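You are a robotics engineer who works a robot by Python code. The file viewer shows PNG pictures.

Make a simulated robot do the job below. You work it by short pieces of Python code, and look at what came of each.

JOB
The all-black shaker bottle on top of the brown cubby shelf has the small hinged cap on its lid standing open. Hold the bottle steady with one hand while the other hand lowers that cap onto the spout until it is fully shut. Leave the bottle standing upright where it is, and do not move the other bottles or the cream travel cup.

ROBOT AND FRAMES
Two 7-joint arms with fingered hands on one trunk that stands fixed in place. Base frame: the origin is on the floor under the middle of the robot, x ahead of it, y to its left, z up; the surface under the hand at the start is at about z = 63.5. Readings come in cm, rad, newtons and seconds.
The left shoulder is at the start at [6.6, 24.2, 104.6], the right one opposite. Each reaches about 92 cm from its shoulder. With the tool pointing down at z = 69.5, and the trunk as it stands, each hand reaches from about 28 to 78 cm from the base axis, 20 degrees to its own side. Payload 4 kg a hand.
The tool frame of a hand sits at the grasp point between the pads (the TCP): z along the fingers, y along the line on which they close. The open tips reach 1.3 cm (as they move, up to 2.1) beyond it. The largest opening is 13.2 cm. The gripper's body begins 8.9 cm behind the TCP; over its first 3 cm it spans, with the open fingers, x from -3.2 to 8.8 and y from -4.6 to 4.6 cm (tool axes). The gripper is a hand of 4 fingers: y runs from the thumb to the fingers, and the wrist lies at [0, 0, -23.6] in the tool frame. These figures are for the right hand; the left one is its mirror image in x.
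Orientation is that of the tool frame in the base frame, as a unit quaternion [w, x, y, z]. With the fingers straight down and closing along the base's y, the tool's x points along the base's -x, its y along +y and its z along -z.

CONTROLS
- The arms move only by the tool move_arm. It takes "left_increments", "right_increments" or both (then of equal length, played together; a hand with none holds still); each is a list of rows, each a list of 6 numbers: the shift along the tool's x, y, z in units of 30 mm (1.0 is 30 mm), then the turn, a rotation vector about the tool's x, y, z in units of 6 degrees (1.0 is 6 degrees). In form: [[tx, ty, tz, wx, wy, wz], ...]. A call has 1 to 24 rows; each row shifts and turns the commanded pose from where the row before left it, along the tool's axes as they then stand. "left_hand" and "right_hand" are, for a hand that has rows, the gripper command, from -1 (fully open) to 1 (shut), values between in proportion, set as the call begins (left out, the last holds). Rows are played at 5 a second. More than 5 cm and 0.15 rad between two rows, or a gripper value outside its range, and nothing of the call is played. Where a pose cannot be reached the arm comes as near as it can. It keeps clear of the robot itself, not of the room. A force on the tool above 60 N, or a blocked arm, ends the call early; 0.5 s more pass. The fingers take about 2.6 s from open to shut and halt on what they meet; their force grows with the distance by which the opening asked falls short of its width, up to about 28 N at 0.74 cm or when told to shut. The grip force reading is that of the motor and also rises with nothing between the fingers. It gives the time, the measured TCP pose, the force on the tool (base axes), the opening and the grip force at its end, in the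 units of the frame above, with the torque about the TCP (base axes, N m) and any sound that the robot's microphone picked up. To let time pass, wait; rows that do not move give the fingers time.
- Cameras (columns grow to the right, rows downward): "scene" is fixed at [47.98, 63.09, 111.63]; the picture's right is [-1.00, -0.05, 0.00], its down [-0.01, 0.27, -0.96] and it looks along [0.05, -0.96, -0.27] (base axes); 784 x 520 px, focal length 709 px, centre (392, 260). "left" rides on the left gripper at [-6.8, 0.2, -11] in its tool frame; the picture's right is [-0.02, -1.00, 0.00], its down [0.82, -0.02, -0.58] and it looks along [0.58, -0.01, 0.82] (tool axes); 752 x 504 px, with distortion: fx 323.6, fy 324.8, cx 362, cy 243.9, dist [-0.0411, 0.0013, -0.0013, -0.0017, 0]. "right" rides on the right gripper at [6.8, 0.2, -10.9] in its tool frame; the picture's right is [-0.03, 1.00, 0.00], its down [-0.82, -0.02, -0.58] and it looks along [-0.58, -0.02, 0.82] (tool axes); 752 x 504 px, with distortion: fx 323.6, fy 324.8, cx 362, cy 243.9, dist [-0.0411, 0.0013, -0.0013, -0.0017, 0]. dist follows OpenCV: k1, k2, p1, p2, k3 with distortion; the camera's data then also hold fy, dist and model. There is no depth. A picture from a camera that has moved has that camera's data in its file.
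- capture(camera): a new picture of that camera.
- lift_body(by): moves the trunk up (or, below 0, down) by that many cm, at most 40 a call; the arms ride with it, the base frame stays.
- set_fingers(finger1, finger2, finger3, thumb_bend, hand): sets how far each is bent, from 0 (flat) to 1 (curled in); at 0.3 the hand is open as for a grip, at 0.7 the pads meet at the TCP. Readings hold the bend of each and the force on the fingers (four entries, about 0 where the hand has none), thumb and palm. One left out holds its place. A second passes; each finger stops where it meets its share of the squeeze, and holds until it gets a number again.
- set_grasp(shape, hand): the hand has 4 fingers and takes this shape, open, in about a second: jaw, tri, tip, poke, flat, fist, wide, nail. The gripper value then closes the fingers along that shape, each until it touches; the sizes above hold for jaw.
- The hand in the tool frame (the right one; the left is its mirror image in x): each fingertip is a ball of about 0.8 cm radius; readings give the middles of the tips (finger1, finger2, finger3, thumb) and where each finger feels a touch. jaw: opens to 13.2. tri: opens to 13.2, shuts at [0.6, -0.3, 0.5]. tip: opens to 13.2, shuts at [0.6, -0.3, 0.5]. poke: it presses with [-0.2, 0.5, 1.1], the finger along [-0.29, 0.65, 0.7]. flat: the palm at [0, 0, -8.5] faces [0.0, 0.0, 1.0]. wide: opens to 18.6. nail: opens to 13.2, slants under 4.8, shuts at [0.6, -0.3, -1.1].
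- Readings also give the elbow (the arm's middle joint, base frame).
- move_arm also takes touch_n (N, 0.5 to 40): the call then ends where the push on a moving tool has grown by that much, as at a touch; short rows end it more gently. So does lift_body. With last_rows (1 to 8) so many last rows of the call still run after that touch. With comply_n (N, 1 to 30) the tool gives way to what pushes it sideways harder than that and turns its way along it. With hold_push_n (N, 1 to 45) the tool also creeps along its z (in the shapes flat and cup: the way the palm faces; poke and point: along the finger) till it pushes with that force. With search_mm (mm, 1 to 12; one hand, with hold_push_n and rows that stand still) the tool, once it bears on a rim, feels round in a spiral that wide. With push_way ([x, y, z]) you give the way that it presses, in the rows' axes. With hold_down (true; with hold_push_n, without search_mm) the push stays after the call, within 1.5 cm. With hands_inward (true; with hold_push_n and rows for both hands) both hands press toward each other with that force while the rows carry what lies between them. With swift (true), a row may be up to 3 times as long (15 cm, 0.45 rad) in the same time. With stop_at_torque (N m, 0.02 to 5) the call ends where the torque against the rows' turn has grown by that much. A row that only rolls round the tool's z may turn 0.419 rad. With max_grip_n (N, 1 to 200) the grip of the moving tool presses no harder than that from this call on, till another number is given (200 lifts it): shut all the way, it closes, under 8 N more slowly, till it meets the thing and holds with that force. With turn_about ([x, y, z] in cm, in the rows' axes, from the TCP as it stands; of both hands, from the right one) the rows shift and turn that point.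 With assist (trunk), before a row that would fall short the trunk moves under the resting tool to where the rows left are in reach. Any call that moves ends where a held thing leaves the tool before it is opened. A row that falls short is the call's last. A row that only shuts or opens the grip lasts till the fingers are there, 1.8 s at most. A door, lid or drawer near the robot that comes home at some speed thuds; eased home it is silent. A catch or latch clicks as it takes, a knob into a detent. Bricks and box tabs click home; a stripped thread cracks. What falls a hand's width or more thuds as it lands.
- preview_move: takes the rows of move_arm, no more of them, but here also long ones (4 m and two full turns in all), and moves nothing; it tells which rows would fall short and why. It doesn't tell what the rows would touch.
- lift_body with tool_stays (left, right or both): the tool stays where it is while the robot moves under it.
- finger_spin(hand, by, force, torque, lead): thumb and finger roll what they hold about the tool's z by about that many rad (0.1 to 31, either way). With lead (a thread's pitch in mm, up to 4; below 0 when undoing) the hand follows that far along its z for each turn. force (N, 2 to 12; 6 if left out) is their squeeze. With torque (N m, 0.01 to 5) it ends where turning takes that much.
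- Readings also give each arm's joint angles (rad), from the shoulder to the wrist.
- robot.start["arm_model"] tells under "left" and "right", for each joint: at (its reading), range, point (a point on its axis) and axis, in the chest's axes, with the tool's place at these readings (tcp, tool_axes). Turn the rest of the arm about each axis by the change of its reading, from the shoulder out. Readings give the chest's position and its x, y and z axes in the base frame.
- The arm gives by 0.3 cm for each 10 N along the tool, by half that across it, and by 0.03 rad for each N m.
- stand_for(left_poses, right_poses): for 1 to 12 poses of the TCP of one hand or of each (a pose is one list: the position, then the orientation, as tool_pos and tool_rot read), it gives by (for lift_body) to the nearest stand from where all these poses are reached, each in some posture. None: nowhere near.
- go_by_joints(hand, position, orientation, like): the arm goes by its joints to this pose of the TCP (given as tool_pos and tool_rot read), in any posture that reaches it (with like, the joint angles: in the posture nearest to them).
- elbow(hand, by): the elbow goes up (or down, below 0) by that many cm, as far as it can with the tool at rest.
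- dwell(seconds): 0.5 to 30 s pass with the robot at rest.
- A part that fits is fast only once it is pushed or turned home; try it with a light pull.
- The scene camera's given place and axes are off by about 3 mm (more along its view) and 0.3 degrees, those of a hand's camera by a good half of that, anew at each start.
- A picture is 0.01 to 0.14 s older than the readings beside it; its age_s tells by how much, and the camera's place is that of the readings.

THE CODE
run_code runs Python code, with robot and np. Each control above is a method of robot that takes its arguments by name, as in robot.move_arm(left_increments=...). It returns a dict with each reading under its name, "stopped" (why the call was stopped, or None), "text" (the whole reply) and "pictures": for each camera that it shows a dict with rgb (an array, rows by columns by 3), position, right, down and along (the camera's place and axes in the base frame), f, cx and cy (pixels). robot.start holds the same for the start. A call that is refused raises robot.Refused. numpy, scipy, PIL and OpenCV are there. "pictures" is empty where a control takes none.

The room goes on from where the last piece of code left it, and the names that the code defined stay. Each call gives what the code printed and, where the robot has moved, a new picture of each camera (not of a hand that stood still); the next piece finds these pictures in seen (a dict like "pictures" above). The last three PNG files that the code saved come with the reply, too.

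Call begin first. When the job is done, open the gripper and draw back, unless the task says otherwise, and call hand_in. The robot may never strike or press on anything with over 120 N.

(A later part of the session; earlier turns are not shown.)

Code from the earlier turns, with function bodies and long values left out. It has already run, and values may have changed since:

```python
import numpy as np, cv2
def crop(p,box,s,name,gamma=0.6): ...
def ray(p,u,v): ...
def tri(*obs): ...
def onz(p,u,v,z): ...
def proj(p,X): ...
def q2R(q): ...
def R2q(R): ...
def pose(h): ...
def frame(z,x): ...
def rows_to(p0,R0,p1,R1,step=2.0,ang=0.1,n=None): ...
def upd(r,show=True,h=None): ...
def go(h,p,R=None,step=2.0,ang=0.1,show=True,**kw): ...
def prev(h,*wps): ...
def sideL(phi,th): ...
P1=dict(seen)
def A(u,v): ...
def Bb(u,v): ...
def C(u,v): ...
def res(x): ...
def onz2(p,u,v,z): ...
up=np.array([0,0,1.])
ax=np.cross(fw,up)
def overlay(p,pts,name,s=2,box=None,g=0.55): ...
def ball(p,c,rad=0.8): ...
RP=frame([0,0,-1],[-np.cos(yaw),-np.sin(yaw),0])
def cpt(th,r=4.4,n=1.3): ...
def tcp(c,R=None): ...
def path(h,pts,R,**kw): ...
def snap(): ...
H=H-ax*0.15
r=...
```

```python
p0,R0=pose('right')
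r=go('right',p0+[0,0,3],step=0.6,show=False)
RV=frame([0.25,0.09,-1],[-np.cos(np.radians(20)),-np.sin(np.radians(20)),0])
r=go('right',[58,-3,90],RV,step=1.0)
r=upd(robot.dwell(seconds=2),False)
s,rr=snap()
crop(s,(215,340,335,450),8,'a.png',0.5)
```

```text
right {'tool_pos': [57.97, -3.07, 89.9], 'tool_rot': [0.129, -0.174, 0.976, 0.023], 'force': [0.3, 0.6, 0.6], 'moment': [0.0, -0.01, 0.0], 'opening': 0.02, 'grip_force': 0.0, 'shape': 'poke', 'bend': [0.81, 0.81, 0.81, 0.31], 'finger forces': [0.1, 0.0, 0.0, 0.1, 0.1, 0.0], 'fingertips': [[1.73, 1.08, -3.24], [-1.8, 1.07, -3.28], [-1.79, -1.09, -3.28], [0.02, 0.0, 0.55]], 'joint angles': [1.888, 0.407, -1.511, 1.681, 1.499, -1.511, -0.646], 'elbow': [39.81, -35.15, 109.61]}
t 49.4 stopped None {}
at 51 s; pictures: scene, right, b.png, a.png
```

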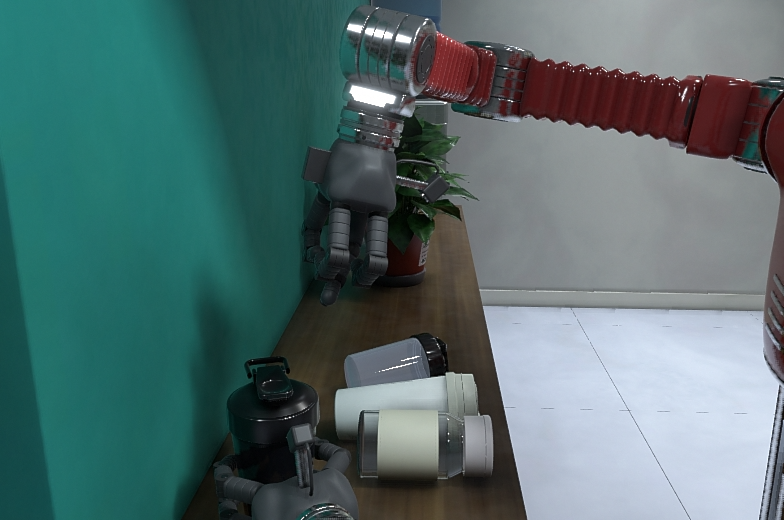

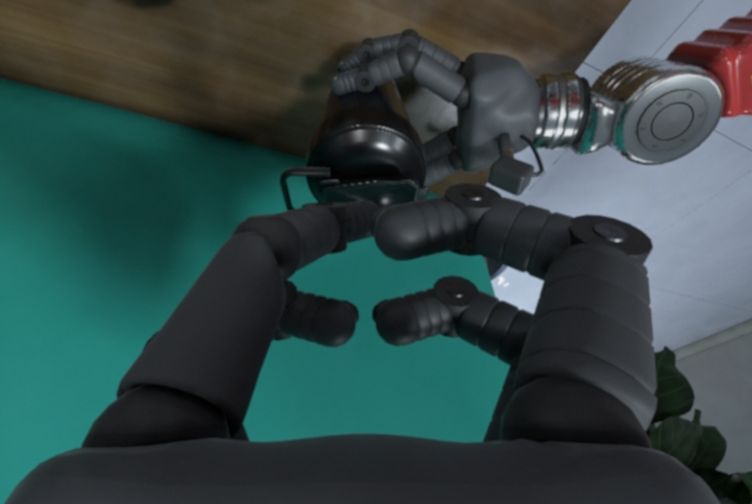

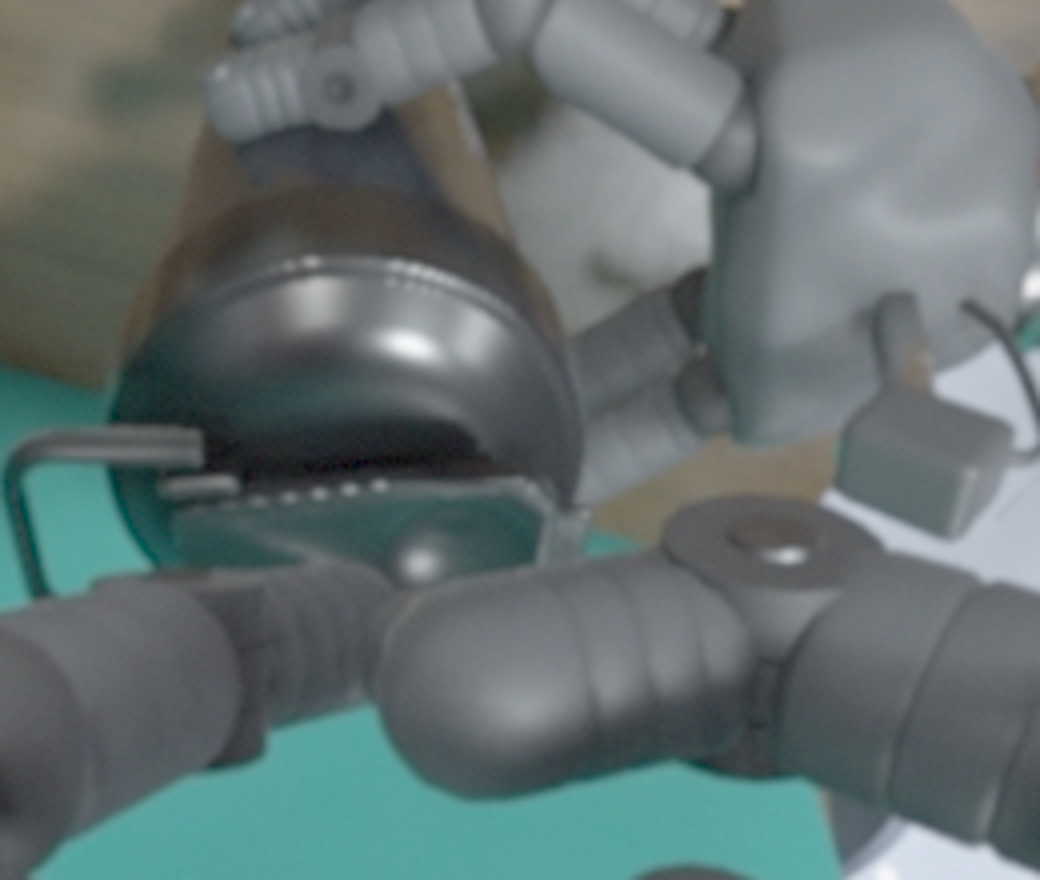

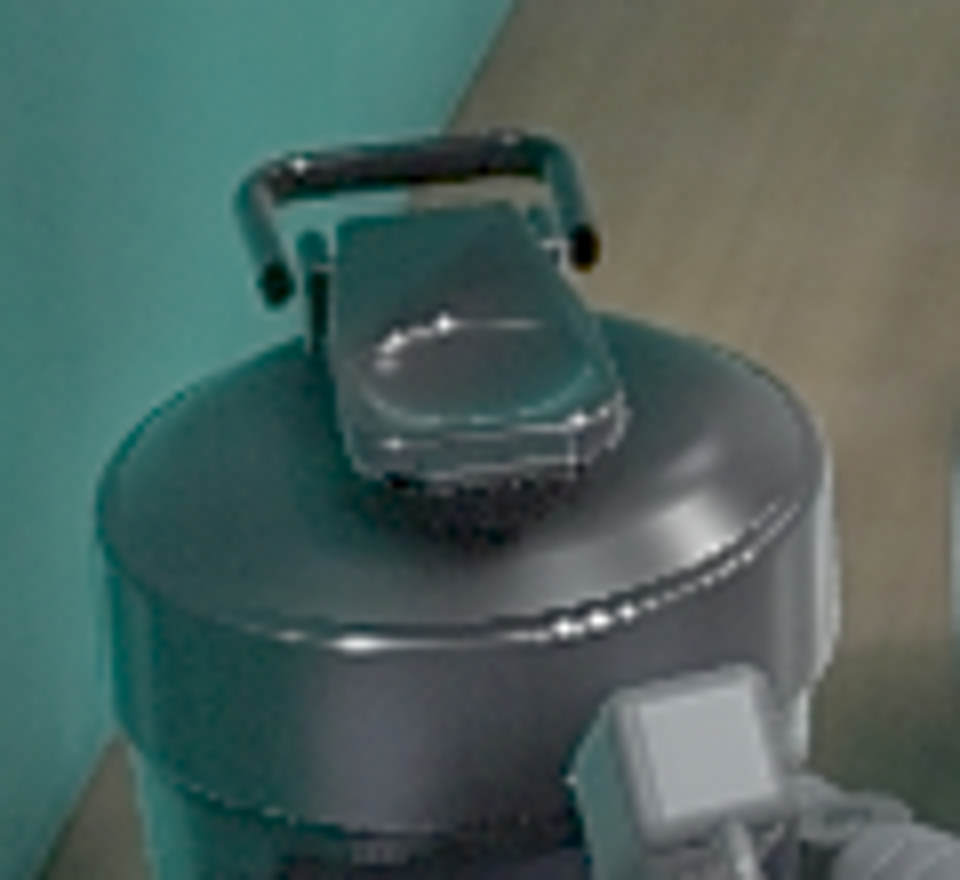

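```python
hd=np.array([np.cos(np.radians(18)),np.sin(np.radians(18)),0])
tl=np.radians(52)
RV=frame(hd*np.sin(tl)-up*np.cos(tl),-hd)
tgt=np.array([63.8,0.0,0])-hd*6.0+[0,0,85.0]
print(tgt)
pr=prev('right',(tgt,RV))
if 'every row' in pr['text']:
    r=go('right',tgt,RV,step=1.0,touch_n=4)
    rr=robot.capture(camera='right')['pictures']['right']
    u,v=proj(rr,[64,-0.5,80.8])[0];print(u,v,rr['position'])
    crop(rr,(int(u)-110,max(0,int(v)-70),int(u)+110,int(v)+70),5,'b.png',0.45)
```

```text
[58.0936609  -1.85410197 85.        ]
every row is in reach
right fingertips at the last pose, as now bent (base frame): [[54.2, -1.9, 85.8], [56.3, -1.2, 88.6], [57.0, -3.3, 88.6], [58.5, -1.6, 84.8]]
right {'tool_pos': [57.91, -1.77, 85.09], 'tool_rot': [0.432, -0.139, 0.888, 0.068], 'force': [0.1, 0.4, 0.9], 'moment': [0.02, -0.01, -0.01], 'opening': 0.02, 'grip_force': 0.0, 'shape': 'poke', 'bend': [0.81, 0.81, 0.81, 0.31], 'finger forces': [0.1, 0.0, 0.0, 0.0, 0.0, 0.0], 'fingertips': [[1.73, 1.08, -3.24], [-1.8, 1.07, -3.28], [-1.79, -1.09, -3.28], [0.02, 0.0, 0.55]], 'joint angles': [1.71, 0.548, -1.681, 2.149, 0.567, -1.299, -0.099], 'elbow': [38.3, -39.94, 103.1]}
t 54.0 stopped None {}
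350.8766158280278 165.2850103332438 [45.77 -5.49 86.43]
at 54 s; pictures: scene, right, b.png
```

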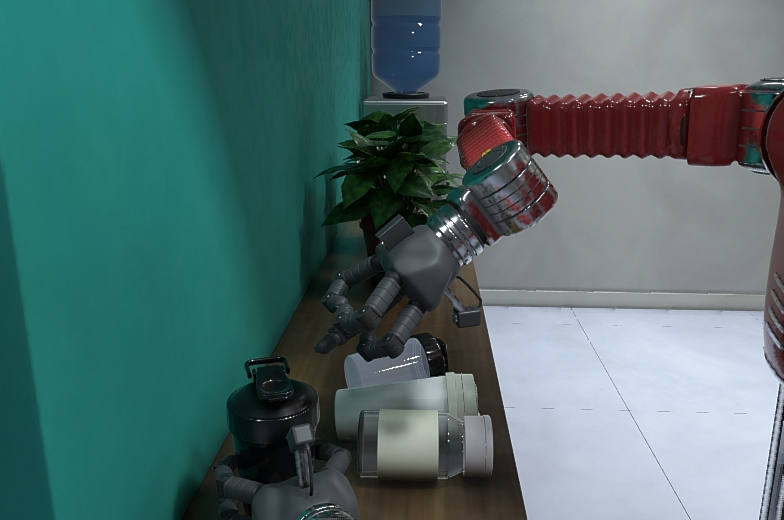

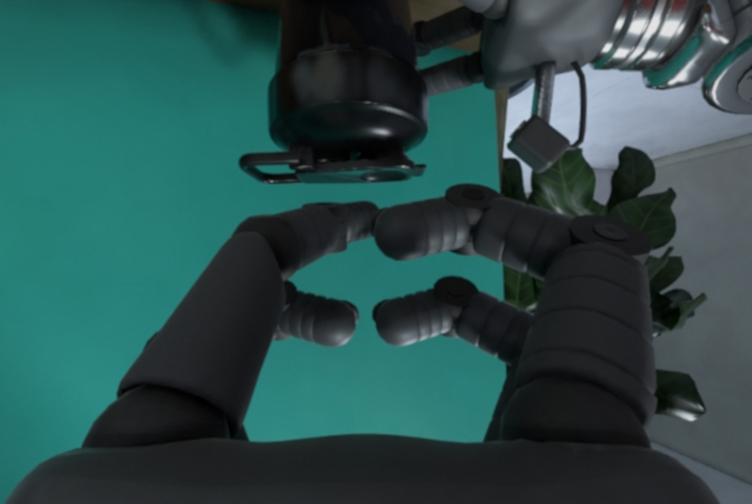

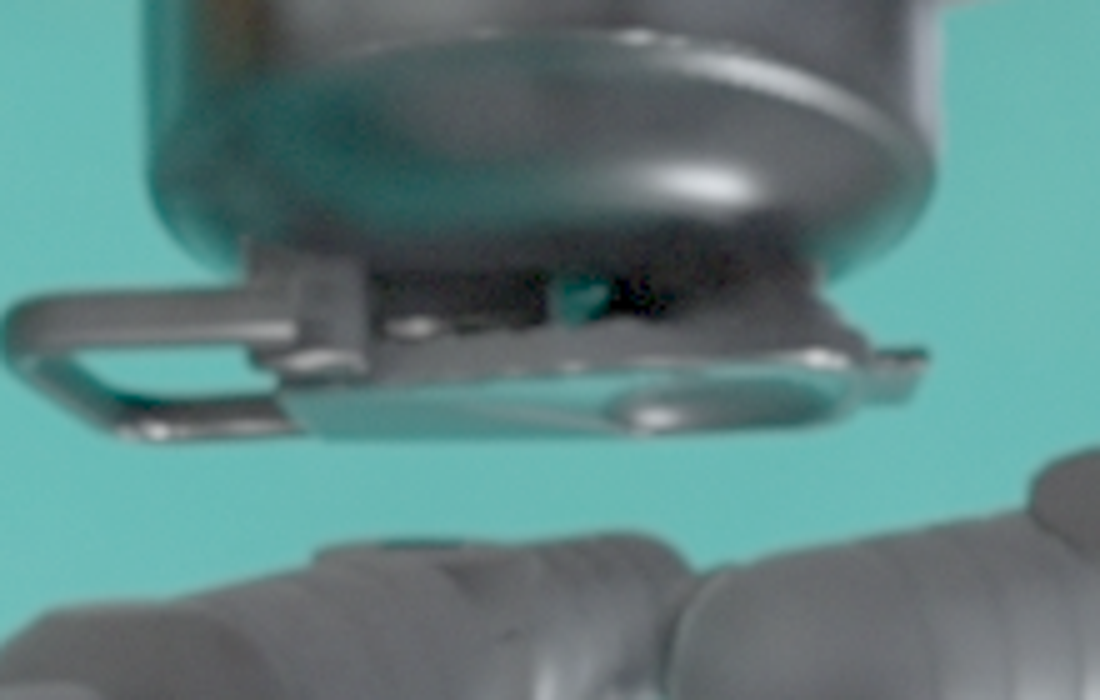

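```python
RH=frame([0.4,0.05,-1],[-1,0,0])
pr=prev('right',([53,-18,97],RH))
r=go('right',[53,-18,97],RH,step=1.5,show=False);print(r['stopped'],r['right_tool_pos'])
r=upd(robot.move_arm(left_increments=[[0]*6]*5,left_hand=-0.25),h='left')
r=upd(robot.move_arm(left_increments=[[0]*6]*5,left_hand=-0.8),h='left')
```

```text
every row is in reach
right fingertips at the last pose, as now bent (base frame): [[50.3, -17.1, 99.5], [53.7, -17.1, 100.8], [53.7, -19.3, 100.7], [53.4, -18.0, 96.5]]
None [53.09, -18.25, 97.05]
left {'tool_pos': [64.11, -1.14, 70.88], 'tool_rot': [0.557, 0.392, 0.651, -0.335], 'force': [-0.8, -0.3, 0.0], 'mean force': [0.09, -0.19, -0.39], 'moment': [0.0, 0.02, 0.0], 'opening': 8.35, 'grip_force': 0.0, 'shape': 'jaw', 'bend': [0.45, 0.45, 0.45, 0.45], 'finger forces': [0.0, 0.0, 0.0, 0.0, 0.1, 0.1], 'fingertips': [[-1.8, 4.88, 0.6], [1.79, 4.89, 0.46], [1.74, -4.89, 0.62], [-1.81, -4.86, 0.5]], 'joint angles': [0.745, 0.452, -0.838, 1.44, -1.196, 0.45, -2.859], 'elbow': [25.89, 37.59, 78.01]}
t 59.2 stopped None {}
left {'tool_pos': [64.11, -1.14, 70.88], 'tool_rot': [0.557, 0.392, 0.652, -0.334], 'force': [-0.4, 0.1, 0.1], 'mean force': [0.11, 0.16, 0.12], 'moment': [-0.03, 0.0, 0.01], 'opening': 11.99, 'grip_force': 0.1, 'shape': 'jaw', 'bend': [0.34, 0.34, 0.34, 0.34], 'finger forces': [0.0, 0.0, 0.0, 0.0, 0.1, 0.0], 'fingertips': [[-1.79, 6.84, 0.62], [1.8, 6.79, 0.47], [1.8, -6.68, 0.58], [-1.83, -6.69, 0.51]], 'joint angles': [0.745, 0.452, -0.838, 1.44, -1.196, 0.45, -2.859], 'elbow': [25.89, 37.59, 78.01]}
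t 61.2 stopped None {}
at 61 s; pictures: scene, right, left
```

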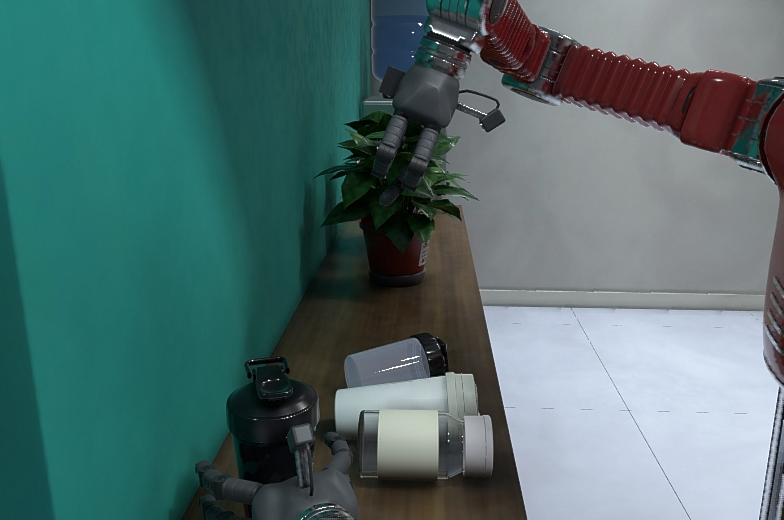

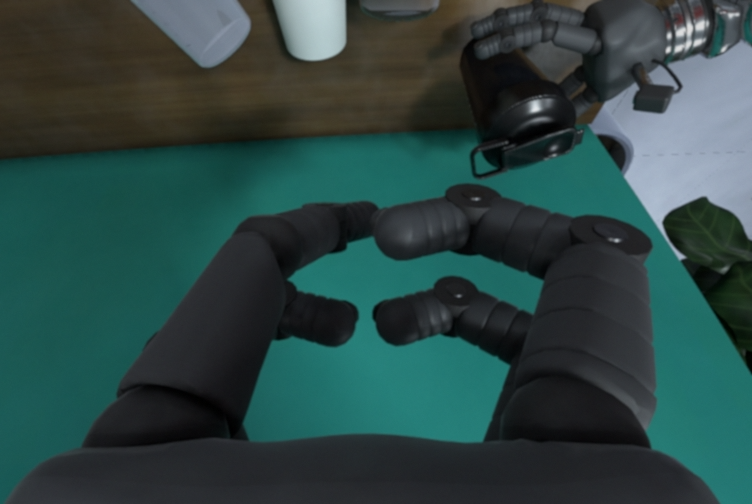

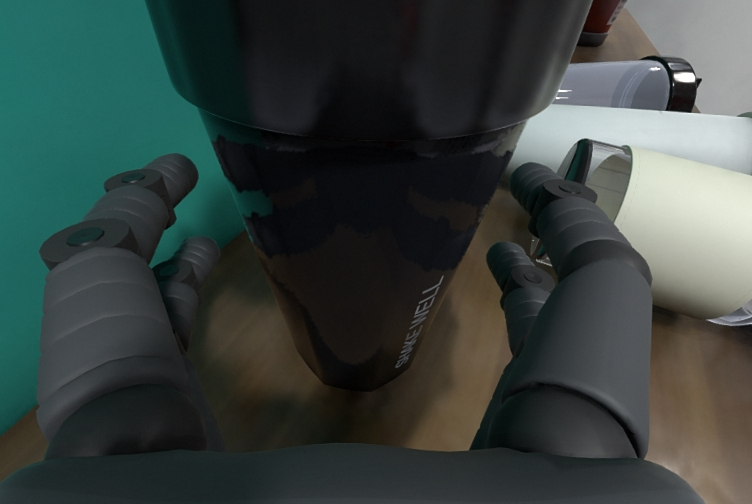

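```python
p0,R0=pose('left');z0=R0.apply([0,0,1])
r=go('left',p0-z0*11+[0,0,1],step=1.0,touch_n=4,show=False);print(r['stopped'],r['left_tool_pos'])
if not r['stopped']:
    r=go('left',[55.84,11.37,88.4],sideL(30,12),step=1.5,left_hand=-1)
    r=upd(robot.set_grasp(shape='jaw',hand='right'),False)
    r=upd(robot.dwell(seconds=2),False);print(r['right_opening'],r.get('heard'))
    l=robot.capture(camera='left')['pictures']['left']
    both=np.concatenate([P1['left']['rgb'][70:330,270:580],l['rgb'][70:330,270:580]],1)
    crop({'rgb':both},(0,0,620,260),3,'a.png')
```

```text
None [59.09, 8.3, 73.58]
left {'tool_pos': [55.86, 11.79, 88.13], 'tool_rot': [0.547, 0.389, 0.671, -0.315], 'force': [-0.6, 0.7, 0.3], 'moment': [-0.03, -0.04, 0.01], 'opening': 13.15, 'grip_force': 0.0, 'shape': 'jaw', 'bend': [0.3, 0.3, 0.3, 0.3], 'finger forces': [0.0, 0.0, 0.0, 0.0, 0.0, 0.1], 'fingertips': [[-1.75, 7.34, 0.56], [1.81, 7.49, 0.51], [1.81, -7.41, 0.63], [-1.81, -7.43, 0.56]], 'joint angles': [0.885, 1.075, -0.874, 2.075, -1.339, 0.358, -2.194], 'elbow': [20.27, 53.97, 91.63]}
t 68.7 stopped None {}
13.16 None
at 72 s; pictures: scene, right, left, a.png
```

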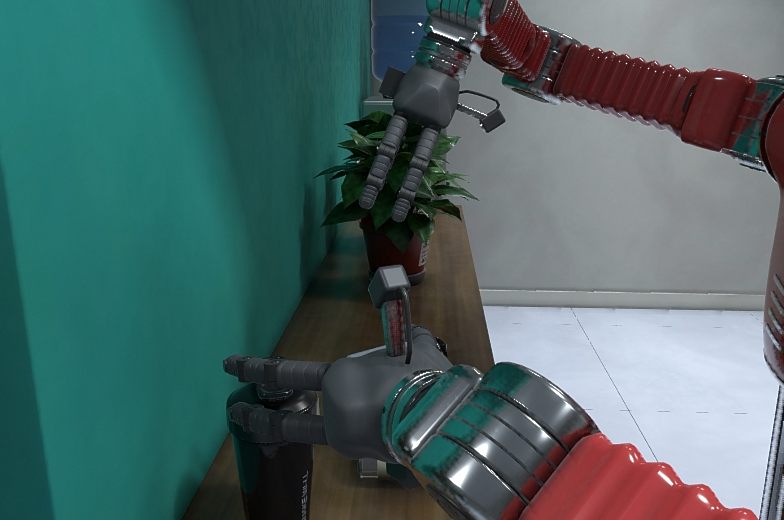

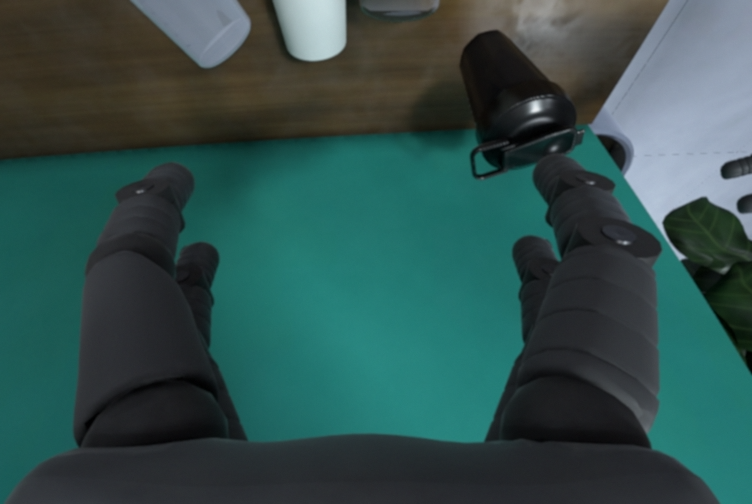

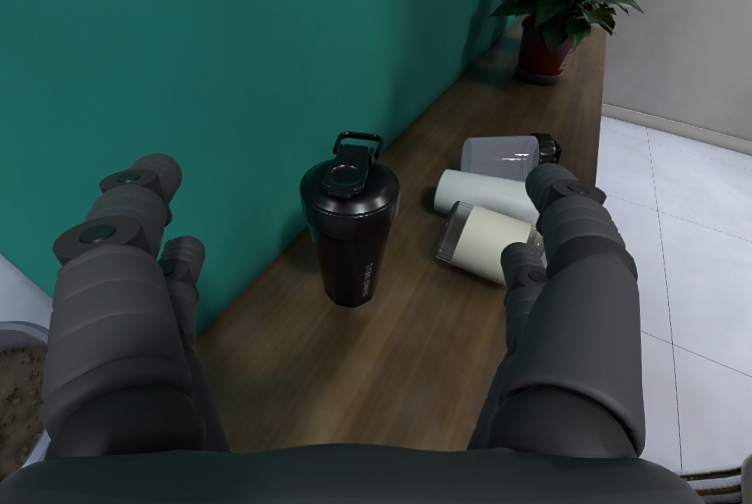

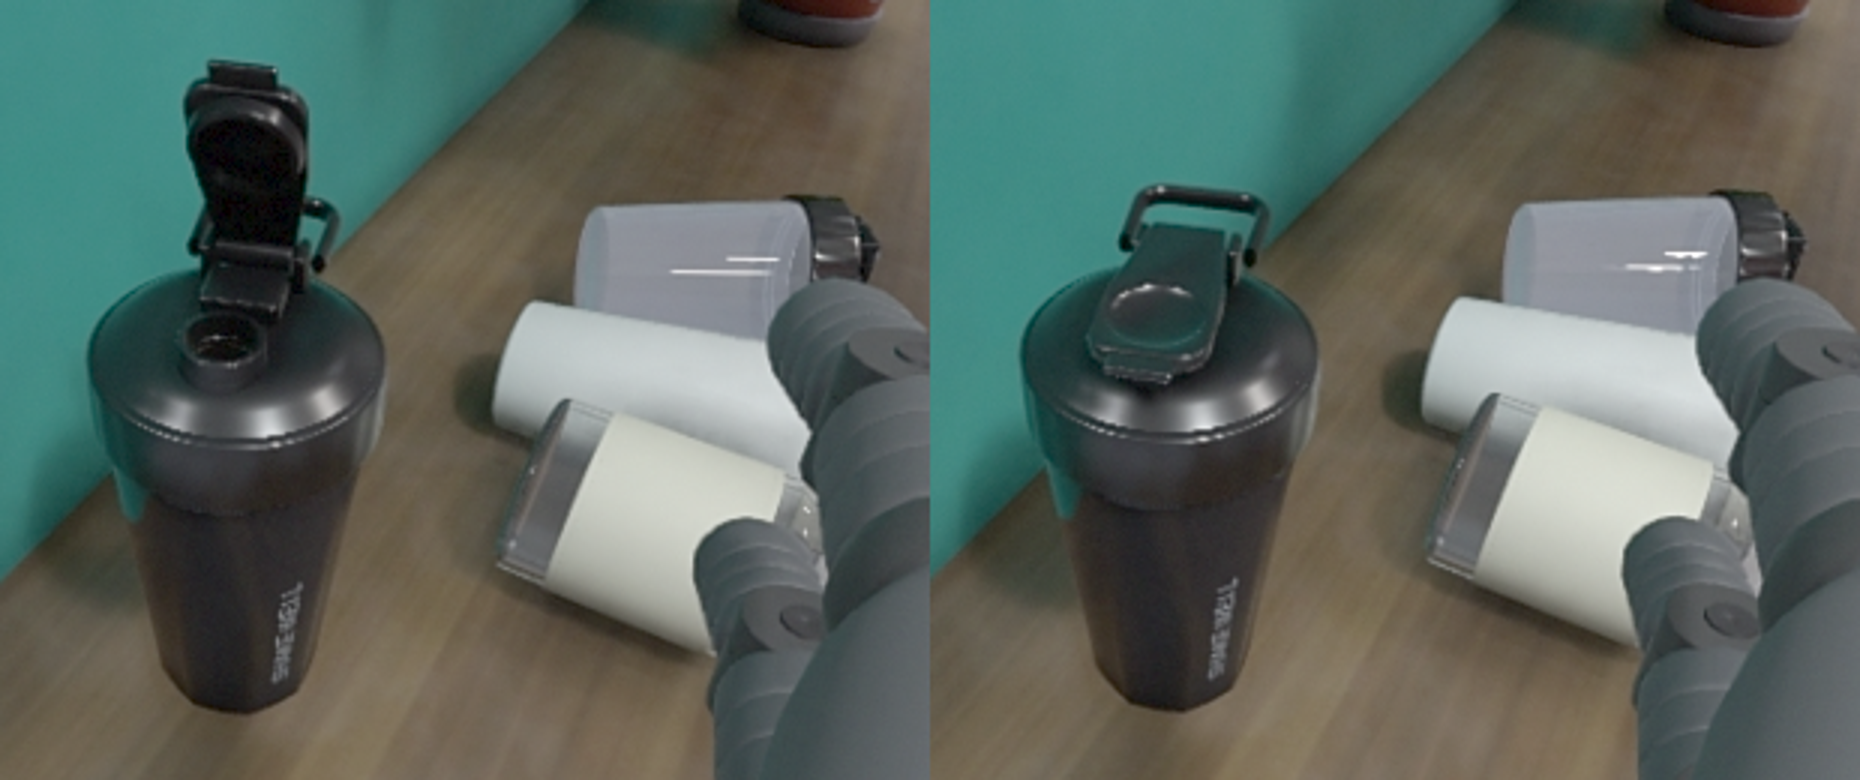

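Request:
hand_in()

```text
Handed in.
```

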